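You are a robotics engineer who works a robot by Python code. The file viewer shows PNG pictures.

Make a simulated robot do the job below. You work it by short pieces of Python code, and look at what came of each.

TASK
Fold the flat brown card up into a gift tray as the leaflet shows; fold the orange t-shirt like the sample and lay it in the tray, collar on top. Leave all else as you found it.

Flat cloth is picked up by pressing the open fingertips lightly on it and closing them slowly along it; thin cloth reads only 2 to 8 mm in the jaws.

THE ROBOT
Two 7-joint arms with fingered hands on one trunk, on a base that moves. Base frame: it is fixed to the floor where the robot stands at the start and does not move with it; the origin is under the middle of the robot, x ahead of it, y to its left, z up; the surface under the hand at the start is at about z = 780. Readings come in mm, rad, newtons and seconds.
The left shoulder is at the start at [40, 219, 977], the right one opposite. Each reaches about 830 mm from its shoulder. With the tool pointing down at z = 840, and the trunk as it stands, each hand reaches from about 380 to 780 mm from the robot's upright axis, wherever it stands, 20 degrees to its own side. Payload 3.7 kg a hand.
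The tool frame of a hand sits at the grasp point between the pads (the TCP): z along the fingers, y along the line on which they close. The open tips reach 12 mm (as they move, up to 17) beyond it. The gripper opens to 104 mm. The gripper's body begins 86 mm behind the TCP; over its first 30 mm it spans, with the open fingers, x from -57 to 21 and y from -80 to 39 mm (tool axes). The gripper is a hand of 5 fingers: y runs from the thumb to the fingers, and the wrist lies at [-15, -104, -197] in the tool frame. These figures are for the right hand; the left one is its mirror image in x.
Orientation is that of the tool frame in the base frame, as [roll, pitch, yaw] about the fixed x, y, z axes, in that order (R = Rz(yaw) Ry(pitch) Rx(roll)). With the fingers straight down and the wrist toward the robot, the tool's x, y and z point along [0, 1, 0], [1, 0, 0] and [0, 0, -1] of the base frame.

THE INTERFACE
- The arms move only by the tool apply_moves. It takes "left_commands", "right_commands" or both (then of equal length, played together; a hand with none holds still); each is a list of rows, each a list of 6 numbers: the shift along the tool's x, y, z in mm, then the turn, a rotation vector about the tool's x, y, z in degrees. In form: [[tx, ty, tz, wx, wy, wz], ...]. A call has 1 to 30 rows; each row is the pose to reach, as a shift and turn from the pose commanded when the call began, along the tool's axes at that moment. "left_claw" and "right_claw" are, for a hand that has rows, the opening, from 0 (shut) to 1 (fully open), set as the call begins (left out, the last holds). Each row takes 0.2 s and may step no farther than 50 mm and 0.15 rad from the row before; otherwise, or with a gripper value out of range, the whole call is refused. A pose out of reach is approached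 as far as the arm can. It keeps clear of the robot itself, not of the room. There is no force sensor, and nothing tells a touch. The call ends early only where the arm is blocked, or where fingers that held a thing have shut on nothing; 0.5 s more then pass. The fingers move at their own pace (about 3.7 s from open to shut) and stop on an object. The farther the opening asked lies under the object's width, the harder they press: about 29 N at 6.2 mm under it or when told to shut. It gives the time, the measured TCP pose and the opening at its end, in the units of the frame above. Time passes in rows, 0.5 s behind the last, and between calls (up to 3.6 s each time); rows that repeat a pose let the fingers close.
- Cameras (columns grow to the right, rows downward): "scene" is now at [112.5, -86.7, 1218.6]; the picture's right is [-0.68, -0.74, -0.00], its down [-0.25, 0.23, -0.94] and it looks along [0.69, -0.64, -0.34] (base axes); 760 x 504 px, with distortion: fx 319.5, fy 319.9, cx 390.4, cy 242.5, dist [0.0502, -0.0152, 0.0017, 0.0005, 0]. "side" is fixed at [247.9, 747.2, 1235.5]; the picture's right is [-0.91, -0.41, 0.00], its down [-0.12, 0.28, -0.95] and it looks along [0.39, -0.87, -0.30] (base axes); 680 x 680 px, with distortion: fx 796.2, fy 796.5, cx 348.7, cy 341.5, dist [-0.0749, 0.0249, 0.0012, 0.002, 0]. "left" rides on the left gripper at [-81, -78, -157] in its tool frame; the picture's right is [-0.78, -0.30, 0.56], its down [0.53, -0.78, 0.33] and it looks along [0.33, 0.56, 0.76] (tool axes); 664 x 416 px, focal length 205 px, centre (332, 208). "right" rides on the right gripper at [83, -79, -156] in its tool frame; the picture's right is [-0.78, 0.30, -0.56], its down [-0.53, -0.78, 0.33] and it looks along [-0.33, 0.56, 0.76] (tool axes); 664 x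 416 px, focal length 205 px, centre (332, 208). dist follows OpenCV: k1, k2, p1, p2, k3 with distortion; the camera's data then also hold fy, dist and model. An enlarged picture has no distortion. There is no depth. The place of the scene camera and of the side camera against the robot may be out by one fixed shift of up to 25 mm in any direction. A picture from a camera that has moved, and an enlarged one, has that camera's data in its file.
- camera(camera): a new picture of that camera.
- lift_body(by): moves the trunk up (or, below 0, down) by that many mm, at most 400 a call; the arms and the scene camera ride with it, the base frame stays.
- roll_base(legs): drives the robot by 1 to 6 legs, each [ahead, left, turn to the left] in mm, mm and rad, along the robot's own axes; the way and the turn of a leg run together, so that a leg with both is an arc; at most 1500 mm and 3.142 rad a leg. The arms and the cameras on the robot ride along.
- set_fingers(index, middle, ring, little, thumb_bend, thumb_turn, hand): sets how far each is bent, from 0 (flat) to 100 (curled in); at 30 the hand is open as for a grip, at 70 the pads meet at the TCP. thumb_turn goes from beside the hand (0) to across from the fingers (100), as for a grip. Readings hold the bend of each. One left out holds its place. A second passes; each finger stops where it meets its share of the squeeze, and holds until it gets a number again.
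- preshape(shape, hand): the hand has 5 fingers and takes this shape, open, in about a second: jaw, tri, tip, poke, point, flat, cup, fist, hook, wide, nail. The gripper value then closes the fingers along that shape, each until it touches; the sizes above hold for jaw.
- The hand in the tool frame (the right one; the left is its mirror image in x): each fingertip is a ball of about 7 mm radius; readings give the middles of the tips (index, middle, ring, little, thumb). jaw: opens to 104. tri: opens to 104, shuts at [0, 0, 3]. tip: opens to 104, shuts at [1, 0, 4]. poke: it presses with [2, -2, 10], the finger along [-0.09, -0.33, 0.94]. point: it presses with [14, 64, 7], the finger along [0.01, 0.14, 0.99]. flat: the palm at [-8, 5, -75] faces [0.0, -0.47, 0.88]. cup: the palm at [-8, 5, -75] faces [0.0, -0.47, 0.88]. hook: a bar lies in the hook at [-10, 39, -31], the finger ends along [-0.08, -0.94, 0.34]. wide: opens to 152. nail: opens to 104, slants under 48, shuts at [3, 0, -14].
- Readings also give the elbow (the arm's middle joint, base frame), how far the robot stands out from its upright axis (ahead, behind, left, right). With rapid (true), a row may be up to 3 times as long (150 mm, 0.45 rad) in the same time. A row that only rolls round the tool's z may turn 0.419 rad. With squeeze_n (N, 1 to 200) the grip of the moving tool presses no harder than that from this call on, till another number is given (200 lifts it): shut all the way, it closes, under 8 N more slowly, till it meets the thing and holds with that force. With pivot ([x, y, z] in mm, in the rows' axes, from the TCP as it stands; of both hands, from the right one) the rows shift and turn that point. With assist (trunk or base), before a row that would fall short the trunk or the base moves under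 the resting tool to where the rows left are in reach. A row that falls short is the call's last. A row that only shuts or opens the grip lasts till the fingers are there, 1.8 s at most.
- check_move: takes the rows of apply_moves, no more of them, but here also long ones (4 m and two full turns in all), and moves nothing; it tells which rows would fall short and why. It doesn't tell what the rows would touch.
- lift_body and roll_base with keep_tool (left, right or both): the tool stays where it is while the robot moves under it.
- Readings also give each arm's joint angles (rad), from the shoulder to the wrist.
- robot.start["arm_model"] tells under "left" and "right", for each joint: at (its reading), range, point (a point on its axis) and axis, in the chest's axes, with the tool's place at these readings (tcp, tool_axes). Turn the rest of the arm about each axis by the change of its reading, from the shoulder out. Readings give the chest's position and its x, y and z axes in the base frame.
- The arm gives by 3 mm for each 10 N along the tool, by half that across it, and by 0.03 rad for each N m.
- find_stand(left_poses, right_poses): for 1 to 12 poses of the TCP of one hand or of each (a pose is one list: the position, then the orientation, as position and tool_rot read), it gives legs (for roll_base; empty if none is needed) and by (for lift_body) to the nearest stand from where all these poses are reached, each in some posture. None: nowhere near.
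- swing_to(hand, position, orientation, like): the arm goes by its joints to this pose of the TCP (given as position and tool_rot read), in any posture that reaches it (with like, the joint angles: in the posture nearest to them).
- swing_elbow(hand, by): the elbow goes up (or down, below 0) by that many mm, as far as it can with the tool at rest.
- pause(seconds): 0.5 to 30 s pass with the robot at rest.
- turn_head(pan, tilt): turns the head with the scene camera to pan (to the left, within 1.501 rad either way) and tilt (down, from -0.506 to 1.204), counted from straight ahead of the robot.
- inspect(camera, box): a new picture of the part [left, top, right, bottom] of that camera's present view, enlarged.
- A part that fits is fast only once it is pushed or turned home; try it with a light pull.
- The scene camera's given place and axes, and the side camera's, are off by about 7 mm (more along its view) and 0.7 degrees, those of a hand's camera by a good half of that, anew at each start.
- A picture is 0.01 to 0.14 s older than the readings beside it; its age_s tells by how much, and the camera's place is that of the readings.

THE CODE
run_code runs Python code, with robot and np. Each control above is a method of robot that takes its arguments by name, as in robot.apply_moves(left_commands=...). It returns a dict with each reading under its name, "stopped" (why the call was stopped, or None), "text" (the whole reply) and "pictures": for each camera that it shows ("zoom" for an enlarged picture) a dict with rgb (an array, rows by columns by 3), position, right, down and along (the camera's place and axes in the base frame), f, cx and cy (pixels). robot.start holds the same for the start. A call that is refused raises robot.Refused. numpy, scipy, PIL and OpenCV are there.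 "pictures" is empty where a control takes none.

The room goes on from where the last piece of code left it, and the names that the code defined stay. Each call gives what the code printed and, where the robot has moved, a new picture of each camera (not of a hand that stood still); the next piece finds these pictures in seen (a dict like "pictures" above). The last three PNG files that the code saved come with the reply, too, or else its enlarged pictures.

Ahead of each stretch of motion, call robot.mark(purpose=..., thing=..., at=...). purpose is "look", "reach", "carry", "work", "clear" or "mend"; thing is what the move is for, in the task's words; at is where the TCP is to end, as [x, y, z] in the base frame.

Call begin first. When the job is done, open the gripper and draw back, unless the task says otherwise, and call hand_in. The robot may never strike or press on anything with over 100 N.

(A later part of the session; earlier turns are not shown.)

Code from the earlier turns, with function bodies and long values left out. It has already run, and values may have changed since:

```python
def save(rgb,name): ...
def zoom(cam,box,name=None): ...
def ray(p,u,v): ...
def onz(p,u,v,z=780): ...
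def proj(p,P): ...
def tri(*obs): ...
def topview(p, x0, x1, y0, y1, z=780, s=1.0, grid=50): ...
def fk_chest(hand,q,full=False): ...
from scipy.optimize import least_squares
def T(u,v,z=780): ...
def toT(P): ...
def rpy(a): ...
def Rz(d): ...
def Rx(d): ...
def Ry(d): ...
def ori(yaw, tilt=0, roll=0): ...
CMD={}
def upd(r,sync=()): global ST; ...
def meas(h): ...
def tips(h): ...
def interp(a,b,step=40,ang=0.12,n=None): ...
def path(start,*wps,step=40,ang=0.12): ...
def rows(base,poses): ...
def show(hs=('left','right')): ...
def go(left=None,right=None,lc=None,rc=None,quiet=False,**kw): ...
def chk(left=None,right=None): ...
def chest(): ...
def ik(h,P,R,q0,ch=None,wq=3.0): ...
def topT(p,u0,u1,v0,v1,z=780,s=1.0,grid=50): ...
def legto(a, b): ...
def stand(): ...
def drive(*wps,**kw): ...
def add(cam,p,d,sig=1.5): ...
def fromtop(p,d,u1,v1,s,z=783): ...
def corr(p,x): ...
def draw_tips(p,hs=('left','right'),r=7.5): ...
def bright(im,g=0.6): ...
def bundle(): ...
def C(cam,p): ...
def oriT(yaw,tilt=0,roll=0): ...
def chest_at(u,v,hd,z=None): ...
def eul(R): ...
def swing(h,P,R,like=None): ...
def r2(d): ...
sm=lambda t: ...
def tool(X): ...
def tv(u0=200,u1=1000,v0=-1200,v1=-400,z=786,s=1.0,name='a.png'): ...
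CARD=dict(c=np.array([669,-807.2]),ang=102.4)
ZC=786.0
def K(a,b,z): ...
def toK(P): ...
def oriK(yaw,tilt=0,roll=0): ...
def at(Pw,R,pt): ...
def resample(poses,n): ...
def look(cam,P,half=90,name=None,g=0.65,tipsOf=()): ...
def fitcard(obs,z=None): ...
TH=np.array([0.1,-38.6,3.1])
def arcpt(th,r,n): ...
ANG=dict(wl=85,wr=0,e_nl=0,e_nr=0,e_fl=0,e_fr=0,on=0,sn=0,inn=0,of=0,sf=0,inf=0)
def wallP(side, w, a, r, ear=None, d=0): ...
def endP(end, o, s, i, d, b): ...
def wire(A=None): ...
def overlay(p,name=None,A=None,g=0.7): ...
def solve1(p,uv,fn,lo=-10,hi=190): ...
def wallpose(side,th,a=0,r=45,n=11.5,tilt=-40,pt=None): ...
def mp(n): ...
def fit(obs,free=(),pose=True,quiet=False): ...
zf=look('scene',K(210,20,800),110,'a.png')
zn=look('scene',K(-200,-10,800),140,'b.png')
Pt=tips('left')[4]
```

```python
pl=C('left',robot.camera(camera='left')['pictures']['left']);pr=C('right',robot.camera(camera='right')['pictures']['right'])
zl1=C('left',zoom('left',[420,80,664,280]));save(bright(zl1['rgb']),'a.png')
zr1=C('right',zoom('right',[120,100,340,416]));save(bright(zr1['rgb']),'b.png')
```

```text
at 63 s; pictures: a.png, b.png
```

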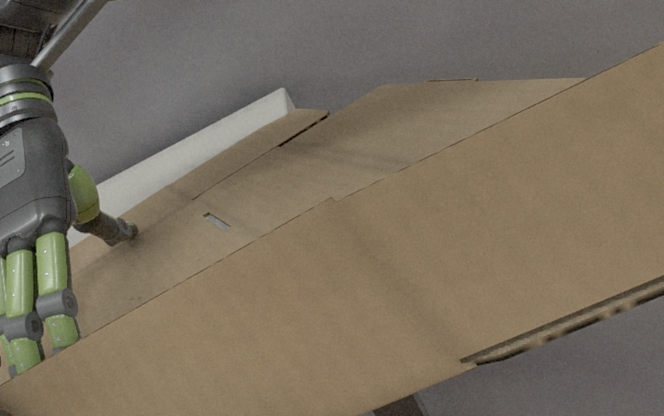

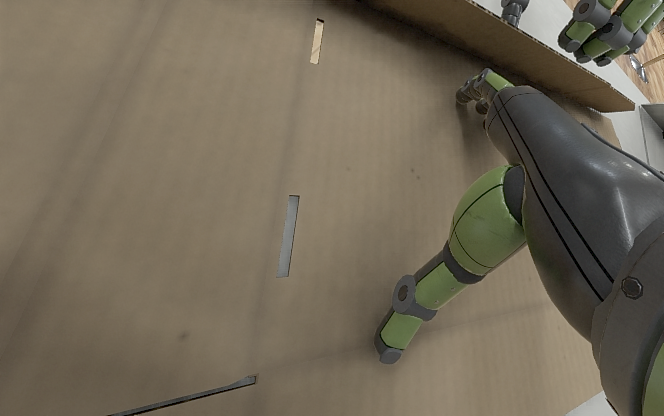

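```python
for n,o in dict(S_nr_L=[(zn,335,148),(zl1,217,222)],S_nr_R=[(zn,335,148),(zr1,288,236)],BC_nr_L=[(zn,401,106),(zl1,193,199)],BC_nr_R=[(zn,401,106),(zr1,255,379)],WC_nl_L=[(zn,185,233),(zl1,332,198)],BC_nl_L=[(zn,129,328),(zl1,462,361)],IC_nr_L=[(zn,637,274),(zl1,381,85)],ET_fl_R=[(zf,186,218),(zr1,634,107)]).items():
    X,e=tri(*o);print(n,toK(X),e)
print([toK(onz(zr1,*uv,783)) for uv in[(288,236),(317,41),(255,379)]])
```

```text
S_nr_L [-138.6  -69.5  775.5] [0.3, 0.3]
S_nr_R [-137.1  -68.1  777.2] [1.7, 1.7]
BC_nr_L [-143.8 -123.6  776.8] [0.2, 0.2]
BC_nr_R [-142.2 -123.4  776.5] [1.7, 1.7]
WC_nl_L [-141.2   84.   836. ] [0.8, 0.8]
BC_nl_L [-142.   105.4  776.8] [0.5, 0.5]
IC_nr_L [-279.6 -114.9  777.6] [0.1, 0.1]
ET_fl_R [264.   89.2 822.7] [3.9, 3.9]
[array([-136.2,  -68.3,  783. ]), array([-134.4,   49.9,  783. ]), array([-141.1, -121.3,  783. ])]
at 63 s; pictures: none, as the robot has not moved
```

```python
ZC=777.5
fit([(zf,'IC_fl',139,272),(zf,'IC_fr',496,100),(zf,'BC_fr',706,225),(zf,'ET_fr',610,87),(zf,'ET_fl',186,218),(zf,'WC_fl',358,309),(zf,'EC_fl',231,225),(zn,'S_nr',335,148),(zn,'BC_nr',401,106),(zn,'IC_nr',637,274),(zn,'WC_nr',462,54),(zn,'WC_nl',185,233),(zn,'ET_nl',375,433),(zn,'BC_nl',129,328)],['wl'])
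for n,(p,u,v) in dict(IC_fl=(zf,139,272),IC_fr=(zf,496,100),BC_fr=(zf,706,225),ET_fr=(zf,610,87),S_nr=(zn,335,148),BC_nr=(zn,401,106),IC_nr=(zn,637,274),WC_nr=(zn,462,54),OC_nr=(zn,513,181),BC_nl=(zn,129,328)).items(): print(n,toK(onz(p,u,v,ZC)))
print(toK(tips('left')[4]),[toK(t) for t in tips('right')])
P,R=CMD['right'];rp=path(CMD['right'],(P-[0,0,4],None,2))
lp=[CMD['left']]*2+[wallpose(1,t,a=-3,r=r_,n=9,tilt=tl) for t,r_,tl in[(116,49,-43),(123,47,-46),(130,46,-48),(136,45,-50),(141,45,-50)]]
r=go(lp,rp);print(toK(tips('left')[4]),r['left_fingertips'][4])
zf=look('scene',K(210,20,800),110,'a.png');zn=look('scene',K(-200,-10,800),140,'b.png')
```

```text
card [ 704.8 -776.6] 117.2 {'wl': np.float64(104.8)} res [7.2 5.4 2.9 5.  4.1 1.8 1.5 1.9 2.3 6.7 2.5 0.1 3.8 0.6]
IC_fl [286.6 107.2 777.5]
IC_fr [ 285.8 -109.4  777.5]
BC_fr [ 149.7 -116.4  777.5]
ET_fr [ 258.1 -161.6  777.5]
S_nr [-142.6  -59.7  777.5]
BC_nr [-148.  -114.5  777.5]
IC_nr [-283.5 -106.3  777.5]
WC_nr [-147.7 -177.7  777.5]
OC_nr [-214.5 -113.3  777.5]
BC_nl [-145.6  114.5  777.5]
[ -2.1 103.8 828.7] [array([-26.6,  44.5, 796.2]), array([  0.6,  43.9, 790.3]), array([  5.5,  27.2, 789.9]), array([ 19.1,  18.9, 819.2]), array([ -90.1, -109. ,  791.5])]
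left T [ 649.9 -806.4  849.4] err [-2.7  0.5  5. ] rot err [0.5 0.1 0.1] open 60.7 elbowT [  218.3 -1058.3   971.9] q [1.05, -0.02, -1.49, 0.96, 0.6, 0.18, 0.48]
right T [ 755.9 -810.3  779.1] err [-1.5  0.5  7.1] rot err [-2.  -0.6 -0.2] open 151.4 elbowT [  779.7 -1066.5  1035. ] q [1.2, 0.55, -1.02, 0.35, 1.79, -1.6, -1.92]
[ -2.5  85.4 817.7] [-1.2, -39.0, 3.1]
at 65 s; pictures: scene, right, left, side, a.png, b.png
```

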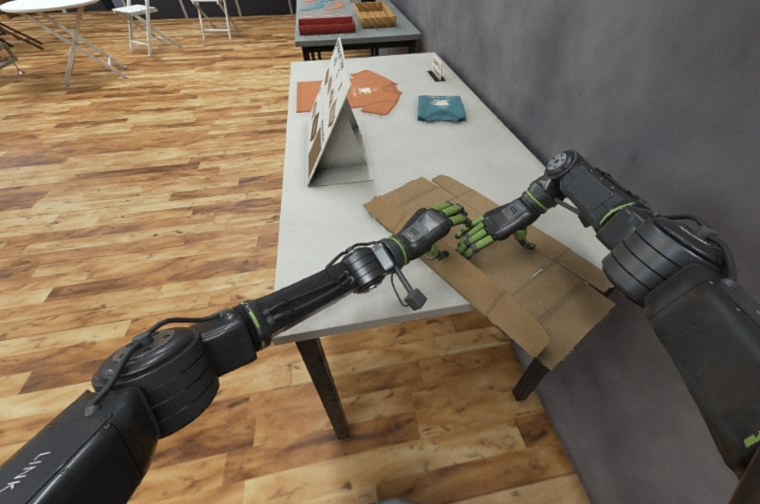

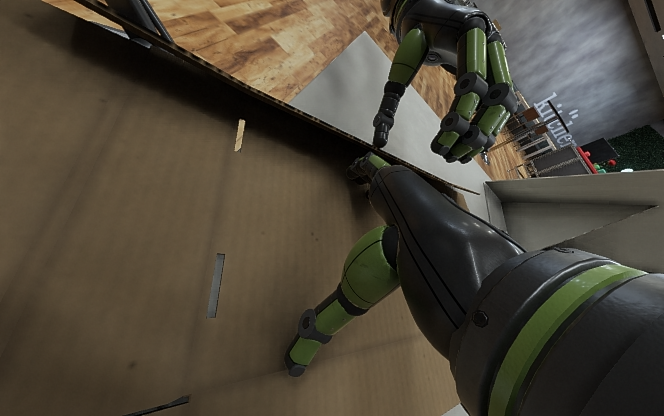

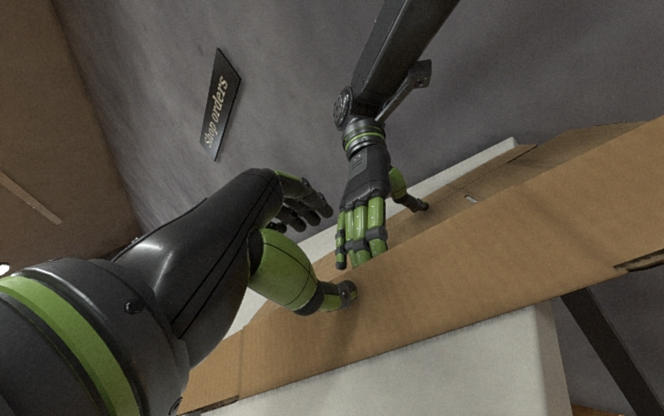

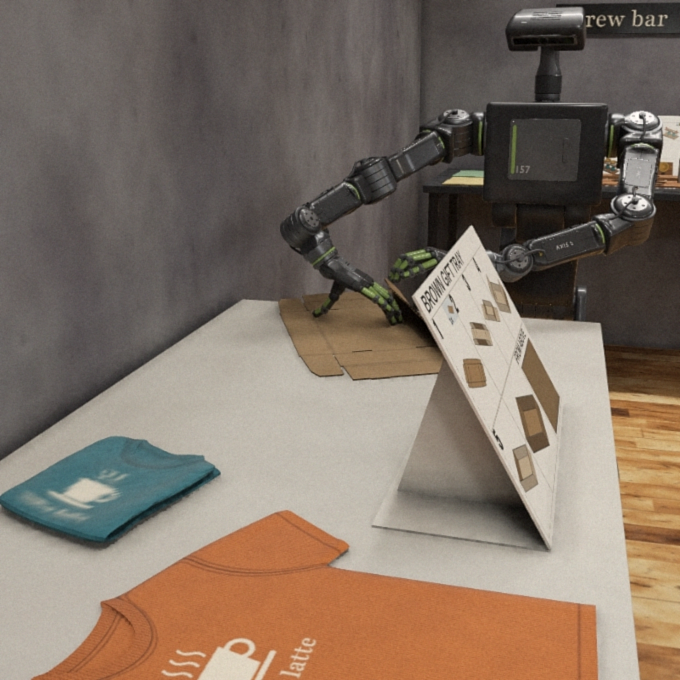

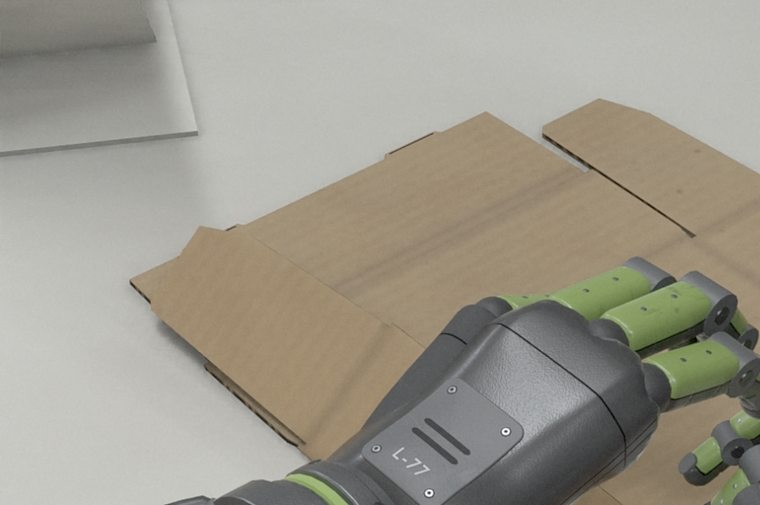

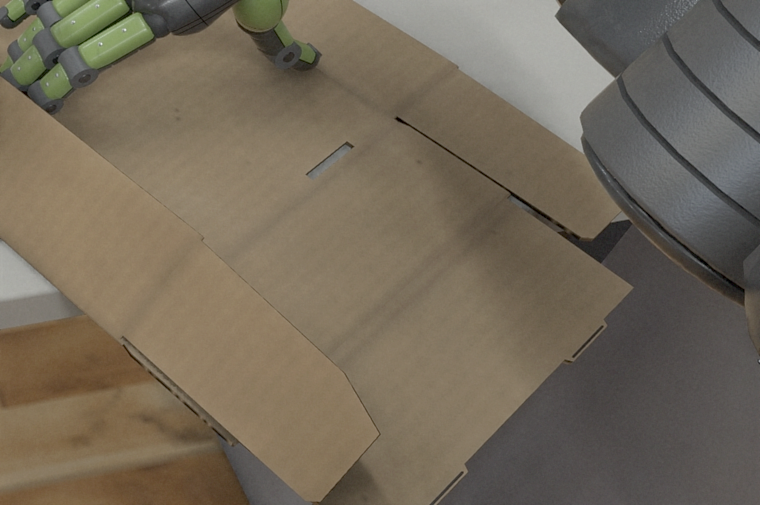

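```python
HA,HB,WH,EL,OW,SW,IW=148.,113.,65.,108.,66.,7.,63.5
def wallP(side,w,a,r,ear=None,d=0):
    t=np.radians(w);e=np.array([0,side*np.cos(t),np.sin(t)]);n=np.array([0,-side*np.sin(t),np.cos(t)])
    p=np.array([a,side*HB,0])+r*e
    if ear is not None: x=np.radians(ear);p=p+d*(np.cos(x)*np.array([np.sign(a),0,0])+np.sin(x)*n)
    return K(p[0],p[1],ZC+p[2])
def endP(end,o,s,i,d,b):
    p=np.array([HA,0]);A=0
    for L,x in((OW,o),(SW,s),(99,i)):
        A+=np.radians(x);l=min(d,L);p=p+l*np.array([np.cos(A),np.sin(A)]);d-=l
        if d<=0:break
    return K(end*p[0],b,ZC+p[1])
FL=OW+SW+IW
def wire(A=None):
    A=A or ANG;L=[[K(a,b,ZC) for a,b in[(-HA,-HB),(-HA,HB),(HA,HB),(HA,-HB),(-HA,-HB)]]]
    for a in(-143,143):
        for b in(-60,60): L.append([K(a+x,b+y,ZC) for x,y in[(-2.5,-18),(2.5,-18),(2.5,18),(-2.5,18),(-2.5,-18)]])
    for side,sn in((1,'l'),(-1,'r')):
        w=A['w'+sn];L.append([wallP(side,w,a,r) for a,r in[(-HA,0),(-HA,WH),(HA,WH),(HA,0)]])
        for end,en in((-1,'n'),(1,'f')):
            L.append([wallP(side,w,HA*end,r,A['e_'+en+sn],d) for d,r in[(0,3),(EL-4,3),(EL,6),(EL,47),(84,58),(0,63)]])
    for end,en in((-1,'n'),(1,'f')):
        x=(end,A['o'+en],A['s'+en],A['in'+en])
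        L.append([endP(*x,d,b) for d,b in[(0,113.5),(OW,113.5),(OW,-113.5),(0,-113.5)]])
        L.append([endP(*x,d,b) for d,b in[(OW+SW,110),(FL,107.5),(FL,78),(FL+3,76),(FL+3,44),(FL,42),(FL,-42),(FL+3,-44),(FL+3,-76),(FL,-78),(FL,-107.5),(OW+SW,-110),(OW+SW,110)]])
    return L
def mp(n):
    k,s_=n.split('_');end=-1 if s_[0]=='n' else 1;side=1 if s_[1]=='l' else -1;w=ANG['w'+s_[1]];x=(end,ANG['o'+s_[0]],ANG['s'+s_[0]],ANG['in'+s_[0]]);e=ANG['e_'+s_]
    if k=='S':return K(143*end,60*side,ZC)
    if k=='BC':return K(HA*end,115*side,ZC)
    if k=='WC':return wallP(side,w,HA*end,WH)
    if k=='ET':return wallP(side,w,HA*end,47,e,EL)
    if k=='EC':return wallP(side,w,HA*end,58,e,84)
    if k=='EB':return wallP(side,w,HA*end,4,e,EL-2)
    if k=='OC':return endP(*x,OW,113.5*side)
    if k=='IC':return endP(*x,FL,107.5*side)
    if k=='TB':return endP(*x,FL+2,60*side)
fit([(zf,'IC_fl',130,280),(zf,'IC_fr',486,111),(zf,'BC_fr',695,236),(zf,'ET_fr',599,98),(zf,'ET_fl',199,226),(zf,'WC_fl',391,323),(zn,'S_nr',330,160),(zn,'BC_nr',396,119),(zn,'IC_nr',633,287),(zn,'WC_nr',459,66),(zn,'WC_nl',203,237),(zn,'ET_nl',380,434),(zn,'BC_nl',122,338)],['wl'])
print(toK(tips('left')[4]),[toK(t) for t in tips('right')])
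z2=look('right',K(0,70,800),50,'a.png');z3=look('side',K(0,70,800),90,'b.png');overlay(zn,'c.png')
```

```text
card [ 705.3 -774.3] 116.7 {'wl': np.float64(127.2)} res [0.4 1.  1.1 1.6 2.9 4.4 0.7 0.6 0.8 0.9 1.5 2.9 1.7]
[ -5.1  86.9 817.7] [array([-27.4,  48.1, 797.3]), array([ -7.8,  49.3, 789.8]), array([  3.2,  31.3, 790.9]), array([ 18.3,  22.9, 820.5]), array([ -89. , -106.2,  791. ])]
at 65 s; pictures: a.png, b.png, c.png
```

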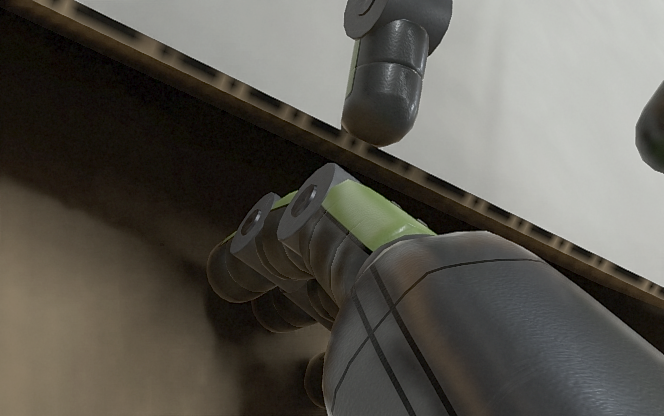

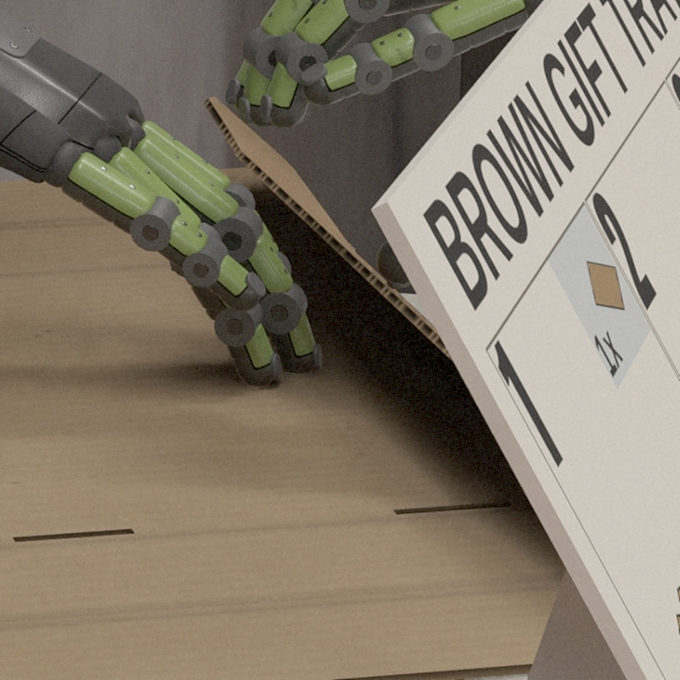

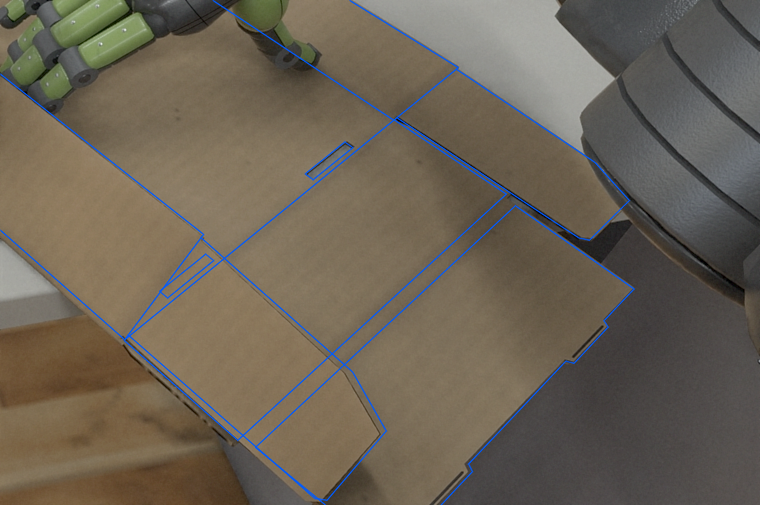

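```python
robot.mark(purpose='clear',thing="brown card's left side wall",at=wallpose(1,55,a=-3,r=50,n=12)[0].tolist())
lp=[wallpose(1,t,a=-3,r=48,n=11,tilt=tl) for t,tl in[(128,-48),(115,-45),(100,-42),(85,-40),(70,-38),(55,-36)]]
r=go(lp);print(toK(tips('left')[4]))
zf=look('scene',K(210,20,800),110,'a.png');zn=look('scene',K(-200,-10,800),140,'b.png')
```

```text
left T [ 601.3 -830.5  836. ] err [1.  0.1 0.3] rot err [-0.  -0.1 -0.2] open 60.9 elbowT [  162. -1042.  1007.] q [1.18, 0.15, -1.63, 1.26, 0.67, -0.08, 0.58]
[ -3.6 148.9 811.4]
at 66 s; pictures: scene, left, side, a.png, b.png
```

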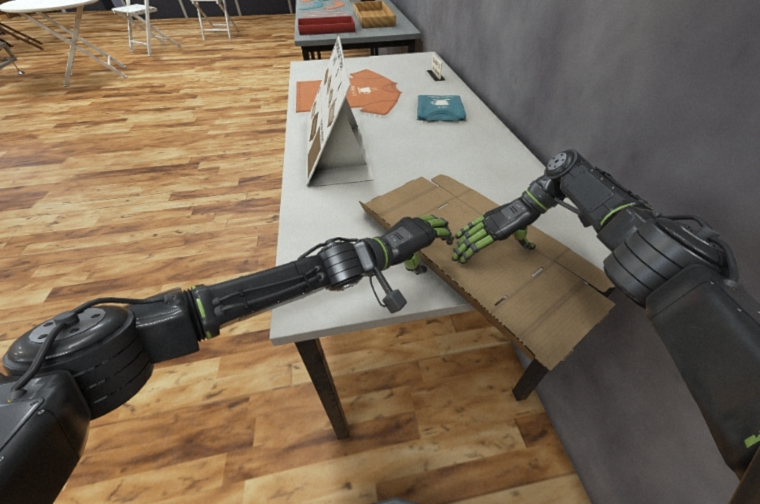

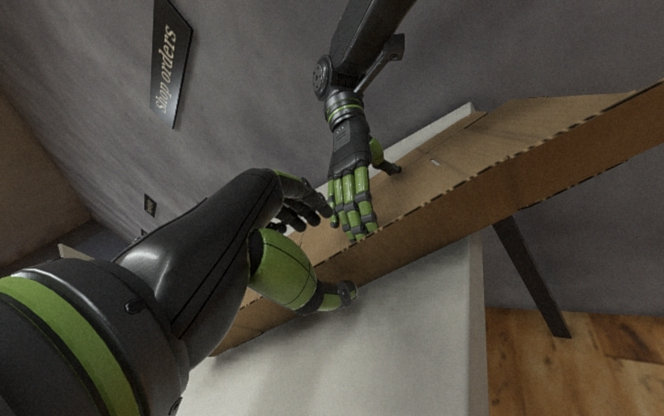

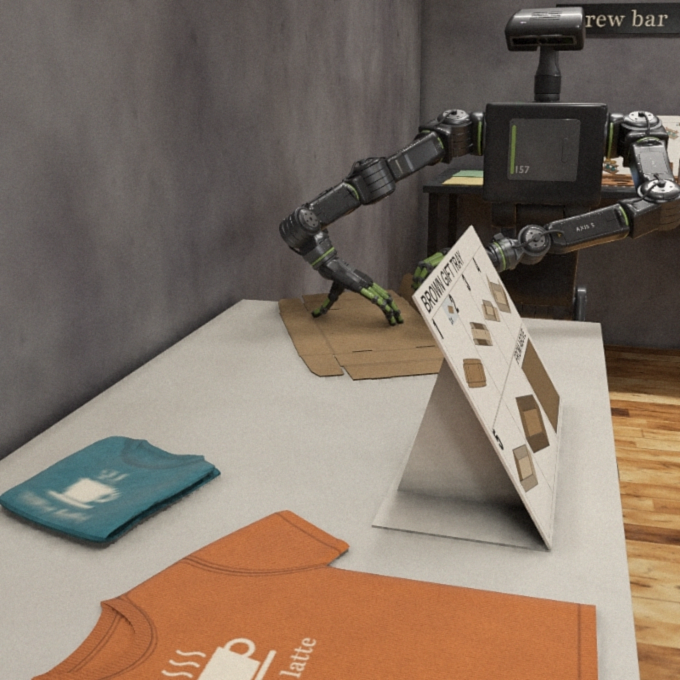

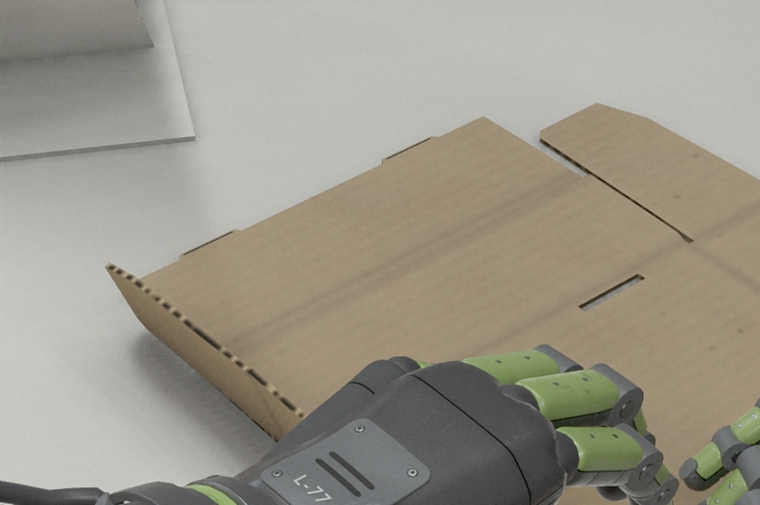

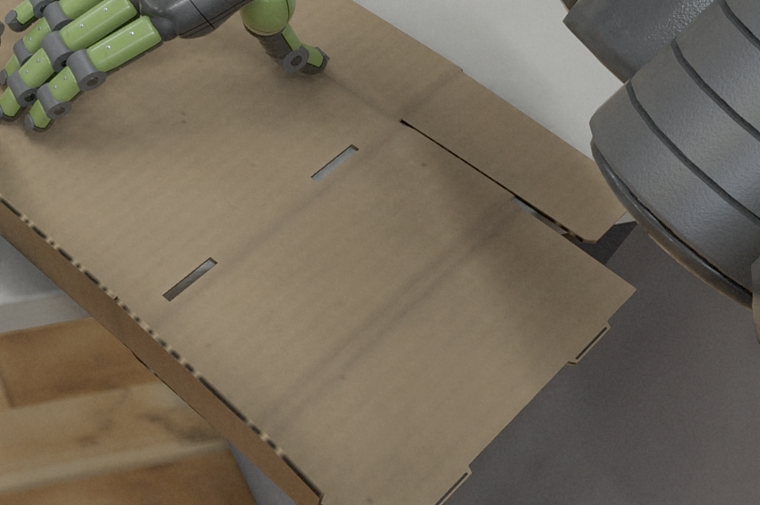

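```python
ANG['wl']=70
fit([(zf,'IC_fr',483,116),(zf,'BC_fr',692,241),(zf,'ET_fr',597,103),(zf,'S_fr',612,292),(zf,'ET_fl',110,264),(zn,'S_nr',335,162),(zn,'S_nl',190,279),(zn,'BC_nr',401,121),(zn,'IC_nr',635,290),(zn,'WC_nr',463,68),(zn,'WC_nl',118,297),(zn,'ET_nl',323,496)],['wl'])
z3=look('left',tips('left')[4],60,'a.png');overlay(C('left',seen['left']),'b.png')
```

```text
card [ 705.3 -773.6] 116.6 {'wl': np.float64(65.4)} res [0.3 0.6 1.1 1.5 0.8 1.  1.4 1.  0.5 1.1 2.  2. ]
at 66 s; pictures: a.png, b.png
```

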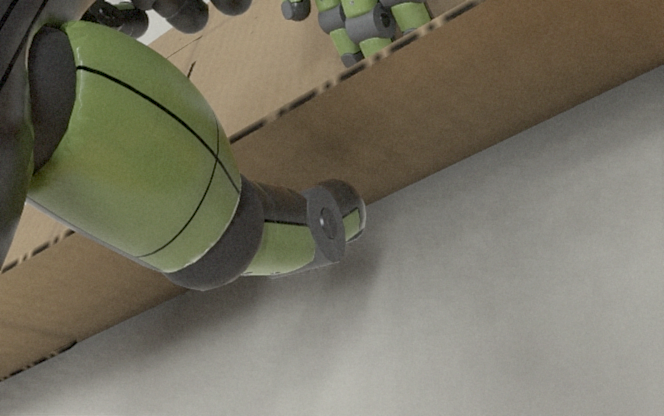

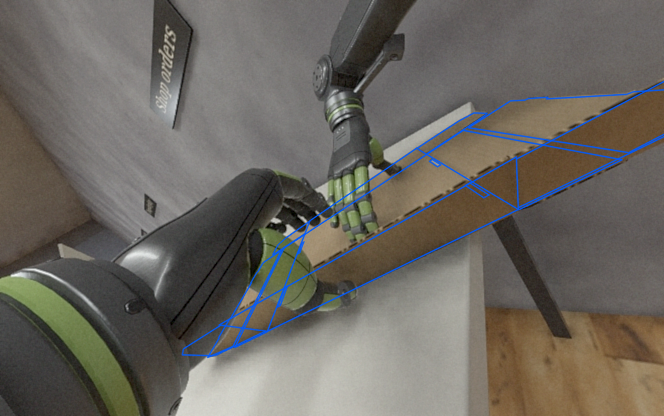

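```python
def wallpose(side,th,a=0,r=45,n=10.5,tilt=-40,pt=None):
    o,zz_=arcpt(th,r,n)
    return at(K(a,side*(HB+o),ZC+zz_),oriK(-90*side,tilt),TH if pt is None else pt)
Rh=oriT(145);Ph,_=at(K(0,-30,0),Rh,[-18,85,0]);Ph[2]=772
P0,_=CMD['right'];P0=P0.copy();P0[2]=794
rp=path(CMD['right'],(P0,None,12),(Ph+[0,0,22],Rh,25),(Ph+[0,0,10],None,12),(Ph,None,5))
lp=[CMD['left']]*(len(rp)-1)+[wallpose(1,t,a=-3,r=r_,tilt=tl) for t,r_,tl in[(68,50,-37),(82,50,-38),(96,50,-40),(110,50,-40),(124,51,-40),(136,52,-40),(147,53,-40),(157,54,-40)]]
chk(lp,rp)
robot.mark(purpose='work',thing="brown card's left side wall",at=lp[-1][0].tolist())
r=go(lp,rp);print(toK(tips('left')[4]),r['left_fingertips'][4])
z3=look('side',K(0,70,800),90,'b.png');z2=look('right',K(-40,80,800),90);ANG['wl']=150;overlay(z2,'a.png')
```

```text
left every row is in reach
left fingertips at the last pose, as now bent (base frame): [[823.0, -659.0, 857.0], [813.0, -645.0, 857.0], [802.0, -634.0, 861.0], [788.0, -624.0, 872.0], [771.0, -689.0, 808.0]]
right every row is in reach
right fingertips at the last pose, as now bent (base frame): [[841.0, -652.0, 786.0], [838.0, -632.0, 779.0], [858.0, -619.0, 782.0], [867.0, -606.0, 810.0], [993.0, -719.0, 787.0]]
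left T [ 667.4 -794.8  841.8] err [-3.8 -0.6  6.3] rot err [ 1.   0.3 -0.1] open 60.7 elbowT [  256.2 -1038.5  1031. ] q [1.27, -0.14, -1.82, 0.82, 0.74, 0.14, 0.72]
right T [ 794.  -820.9  779.2] err [2.6 2.8 7.2] rot err [-1.7 -0.5  1.1] open 151.4 elbowT [  877.7 -1164.9  1018. ] q [0.93, 0.95, -0.97, 1.05, 1.83, -1.07, -1.12]
[ -0.3  71.5 814.7] [1.7, -38.9, 3.4]
at 71 s; pictures: scene, right, left, side, b.png, a.png
```

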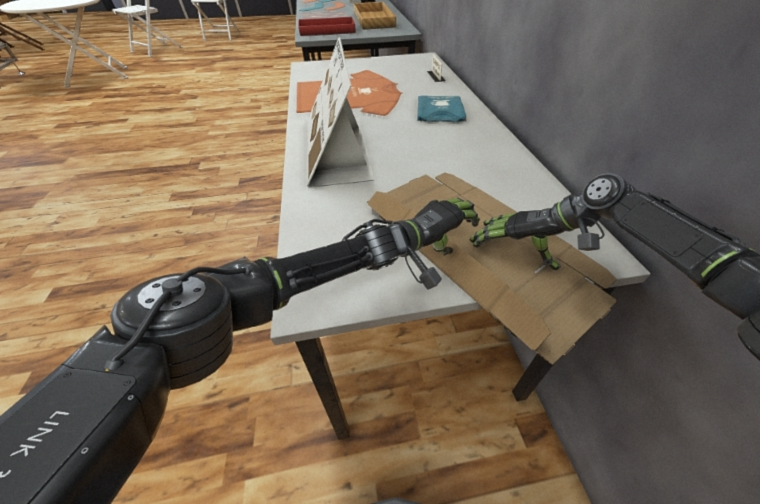

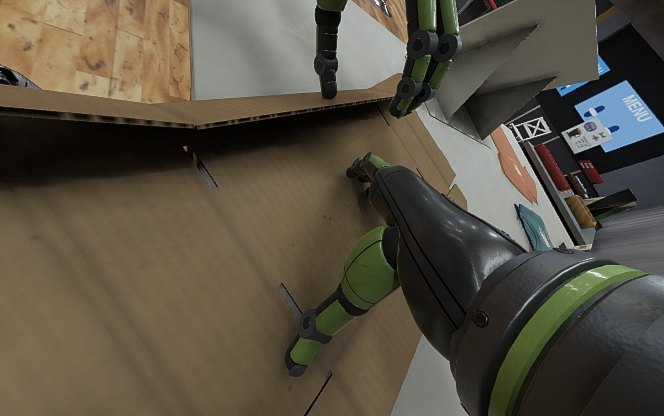

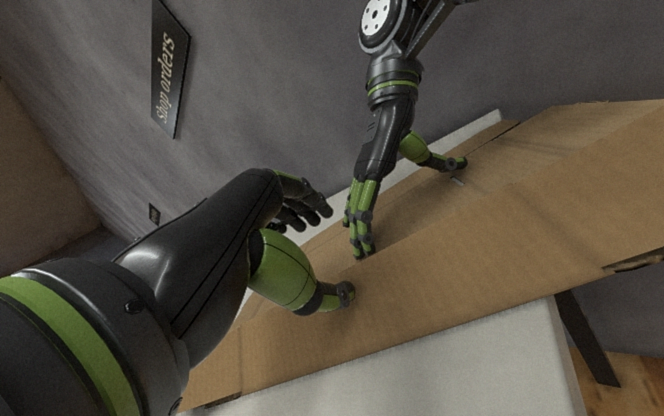

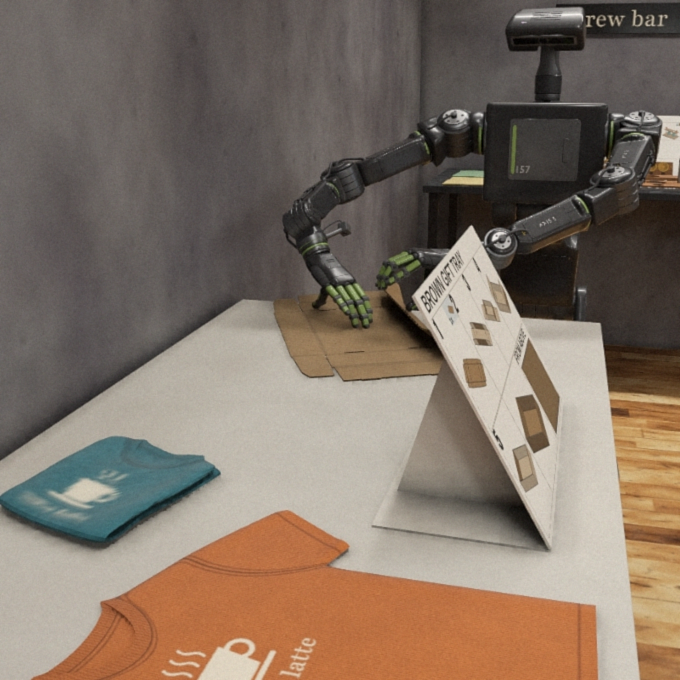

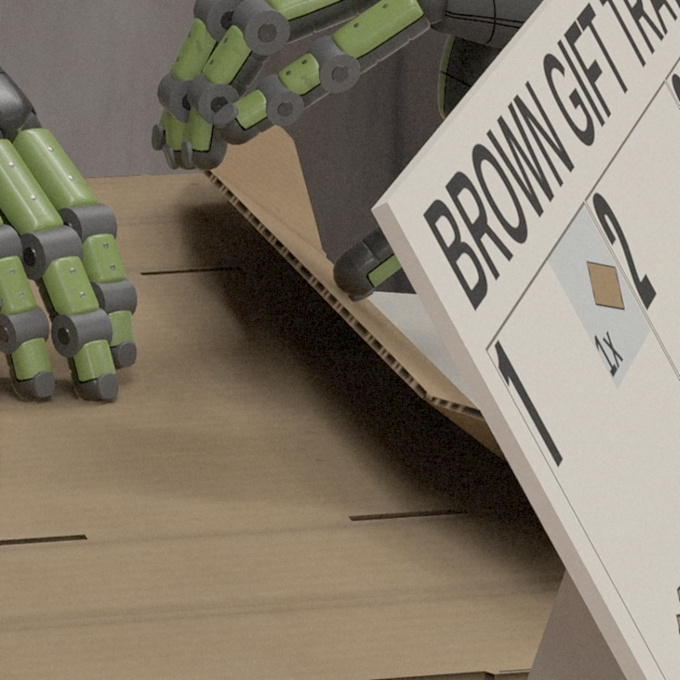

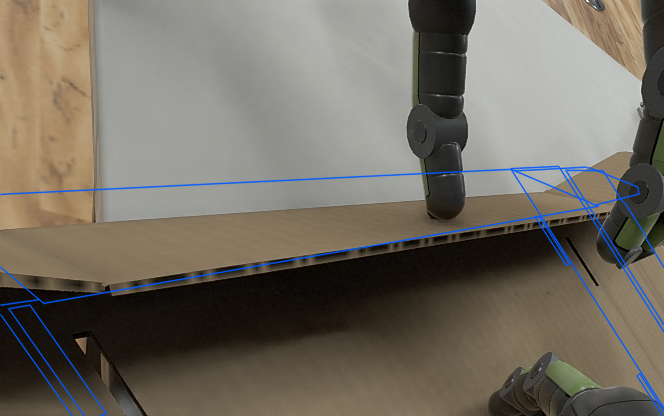

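```python
zf=look('scene',K(210,20,800),110,'a.png');zn=look('scene',K(-200,-10,800),140,'b.png');z4=look('left',K(-170,100,790),70,'c.png');pr=C('right',seen['right']);pl=C('left',seen['left'])
```

```text
at 71 s; pictures: a.png, b.png, c.png
```

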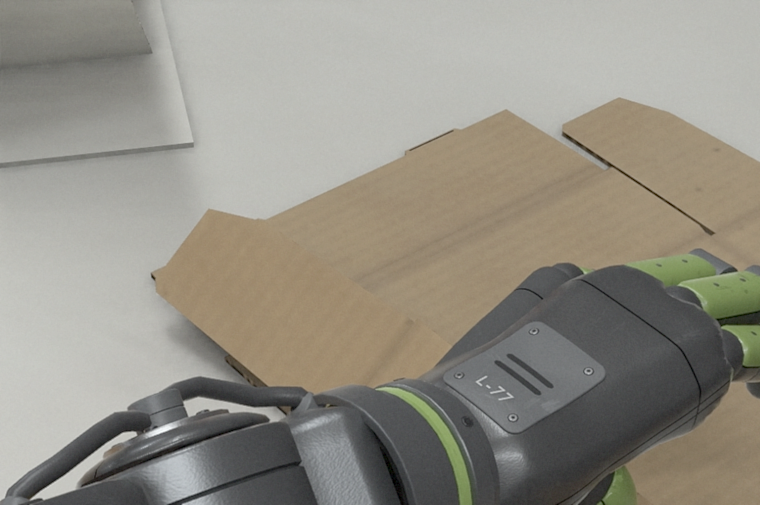

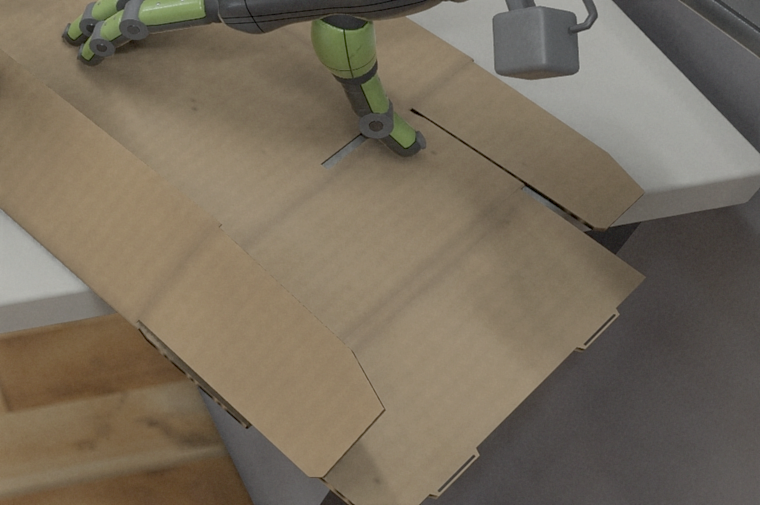

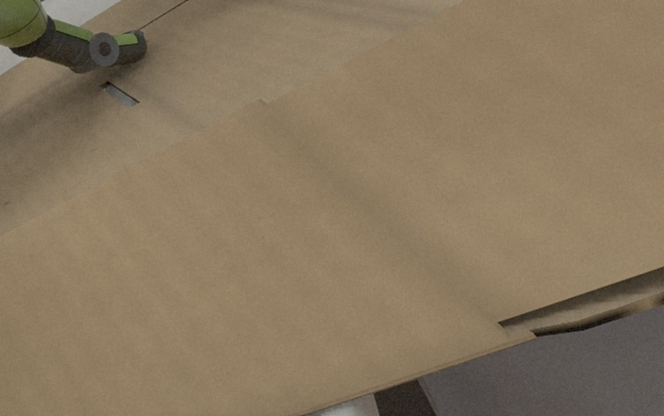

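```python
ANG['wl']=140
fit([(zf,'IC_fl',151,273),(zf,'IC_fr',506,109),(zf,'BC_fr',714,234),(zf,'ET_fr',619,97),(zf,'ET_fl',209,209),(zf,'WC_fl',414,320),(zn,'BC_nr',411,110),(zn,'IC_nr',645,277),(zn,'WC_nr',473,60),(zn,'WC_nl',220,225),(zn,'ET_nl',384,409),(zn,'BC_nl',138,321)],['wl','e_fl','e_nl'])
for n,o in dict(WC_nl_R=[(zn,220,225),(z2,110,286)],WC_nl_L=[(zn,220,225),(z4,263,100)],WC_fl_S=[(zf,414,320),(z3,427,395)],BC_nl=[(zn,138,321),(z4,499,323)]).items():
    X,e=tri(*o);print(n,toK(X),e)
print(toK(tips('left')[4]))
robot.mark(purpose='clear',thing="brown card's left side wall",at=wallpose(1,62,a=-3,r=50,n=12)[0].tolist())
lp=[wallpose(1,t,a=-3,r=50,n=11,tilt=-40) for t in (140,125,110,95,80,64)]
r=go(lp);print(toK(tips('left')[4]))
zf=look('scene',K(210,20,800),110,'a.png');zn=look('scene',K(-200,-10,800),140,'b.png')
```

```text
card [ 716.4 -765.2] 116.1 {'wl': np.float64(134.0), 'e_fl': np.float64(-11.0), 'e_nl': np.float64(-12.9)} res [0.5 0.9 0.9 1.4 0.  3.9 0.7 0.4 0.2 3.3 0.1 2. ]
WC_nl_R [-143.4   65.   817.3] [3.6, 3.6]
WC_nl_L [-146.4   64.9  816.8] [0.9, 0.9]
WC_fl_S [142.1  70.9 825.7] [2.0, 2.0]
BC_nl [-146.4  110.9  775.9] [0.6, 0.6]
[ -3.6  85.2 814.7]
left T [ 612.9 -819.8  844.8] err [ 0.4 -0.3 -0. ] rot err [-0.   0.  -0.1] open 60.7 elbowT [  174.4 -1042.1  1002.9] q [1.17, 0.12, -1.62, 1.18, 0.66, 0.0, 0.58]
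[ -3.3 143.7 817.9]
at 72 s; pictures: scene, right, left, side, a.png, b.png
```

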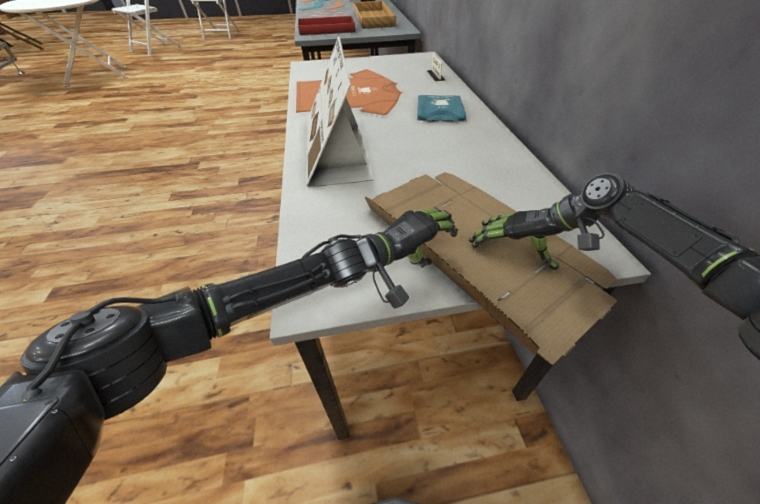

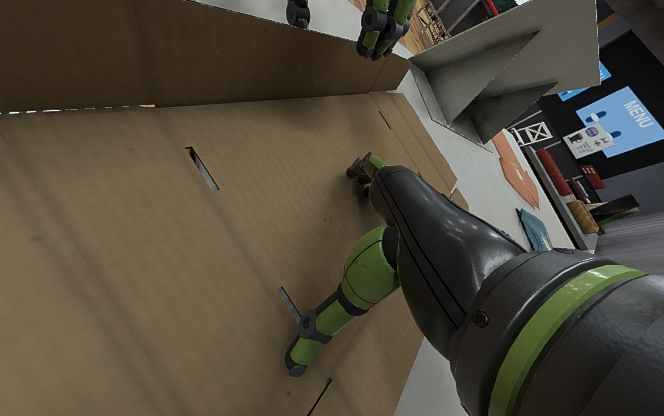

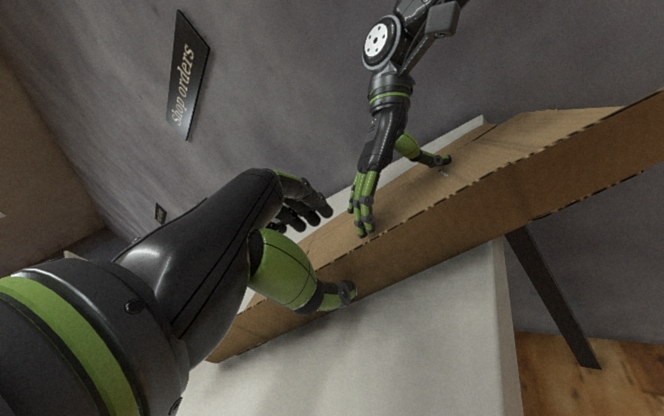

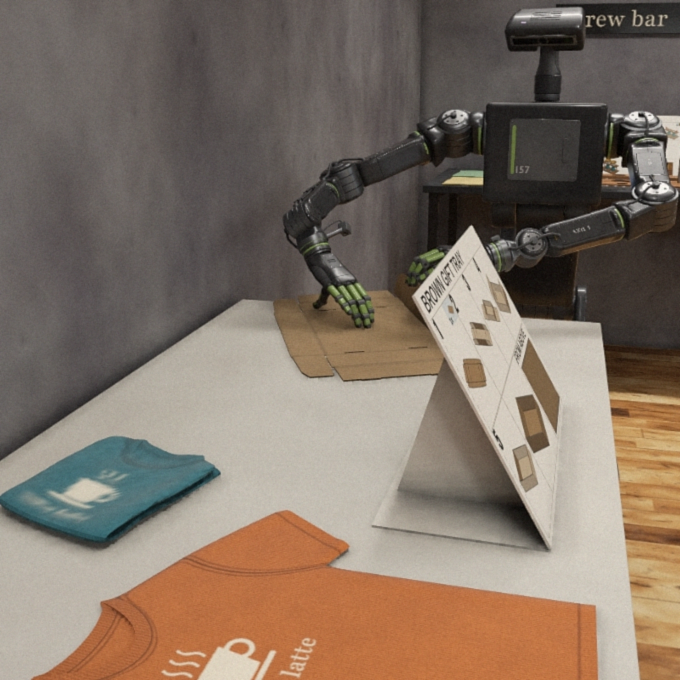

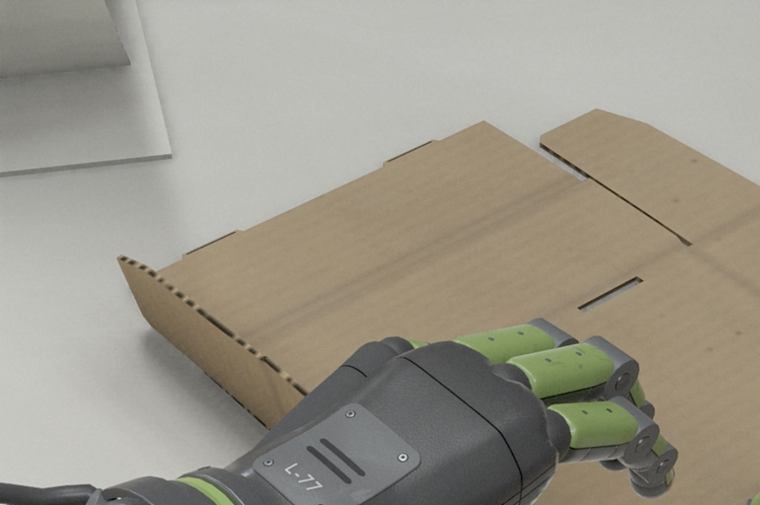

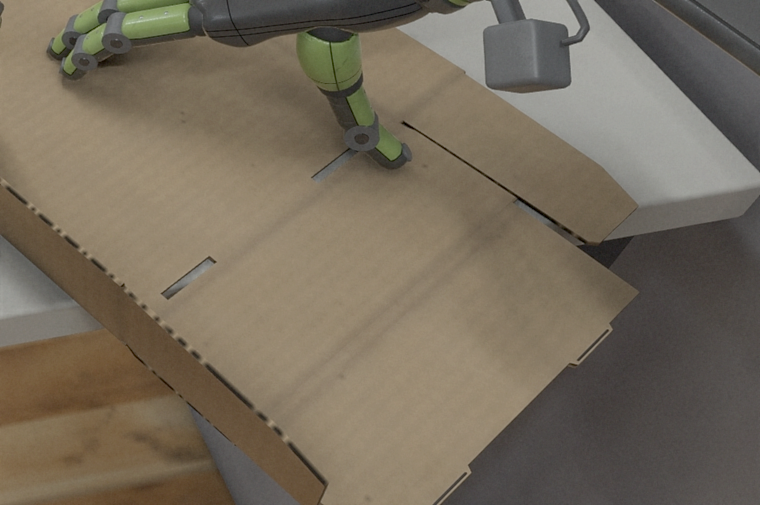

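```python
ANG.update(wl=72,e_fl=0,e_nl=0)
fit([(zf,'IC_fr',484,121),(zf,'BC_fr',691,245),(zf,'ET_fr',597,109),(zf,'S_fr',611,294),(zf,'ET_fl',121,256),(zf,'WC_fl',263,357),(zn,'S_nl',189,278),(zn,'BC_nr',403,122),(zn,'IC_nr',638,292),(zn,'WC_nr',466,70),(zn,'WC_nl',125,286),(zn,'ET_nl',327,484)],['wl','e_fl','e_nl'])
print(toK(tips('left')[4]))
```

```text
card [ 717.1 -764.8] 116.0 {'wl': np.float64(71.0), 'e_fl': np.float64(-0.8), 'e_nl': np.float64(-1.6)} res [0.4 0.4 0.7 1.5 0.5 0.5 1.6 1.  0.5 1.2 0.1 0.2]
[ -3.5 144.5 817.9]
at 72 s; pictures: none, as the robot has not moved
```

```python
pz=C('scene',robot.camera(camera='scene')['pictures']['scene'])
print('table corners',toT(onz(pz,271,339,774.5)),toT(onz(pz,650,274,774.5)),'leaflet',toT(onz(pz,374,180,777)),toT(onz(pz,308,185,777)))
Rg=oriK(90,15)
PL,RL=CMD['left']
lp=path(CMD['left'],(PL+(K(0,50,0)-K(0,0,0))+[0,0,15],None,25),(T(330,-960,960),oriT(40,-30),45),(T(170,-1010,960),oriT(45,-35),45))
P0,R0_=CMD['right']
rp=path(CMD['right'],(P0+[0,0,25],None,12),(P0+[-10,-5,100],None,30))
robot.mark(purpose='clear',thing="brown card's left side wall",at=lp[-1][0].tolist())
chk(lp,rp);go(lp,rp)
r=upd(robot.preshape(shape='jaw',hand='right'))
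zf=look('scene',K(0,0,800),250,'a.png')
```

```text
table corners [ 263.  -921.5  774.5] [1053.1 -924.3  774.5] leaflet [ 530.8 -459.7  777. ] [ 338.7 -446.   777. ]
left every row is in reach
left fingertips at the last pose, as now bent (base frame): [[359.0, -945.0, 978.0], [345.0, -935.0, 978.0], [331.0, -927.0, 982.0], [316.0, -921.0, 994.0], [318.0, -993.0, 936.0]]
right every row is in reach
right fingertips at the last pose, as now bent (base frame): [[831.0, -657.0, 886.0], [830.0, -635.0, 879.0], [846.0, -629.0, 881.0], [857.0, -611.0, 910.0], [983.0, -723.0, 887.0]]
left T [  170.4 -1011.2   960. ] err [ 0.4 -1.2  0. ] rot err [ 0.2 -0.1  0.1] open 60.9 elbowT [ -119.7 -1393.4  1121.8] q [1.57, 1.81, -1.84, 2.37, 2.37, -0.24, -1.06]
right T [ 781.9 -826.7  871.6] err [ 1.1  0.3 -0.4] rot err [0. 0. 0.] open 151.2 elbowT [  893.6 -1167.5  1054.8] q [1.09, 1.03, -0.99, 1.23, 1.79, -1.22, -0.91]
at 78 s; pictures: scene, right, left, side, a.png
```

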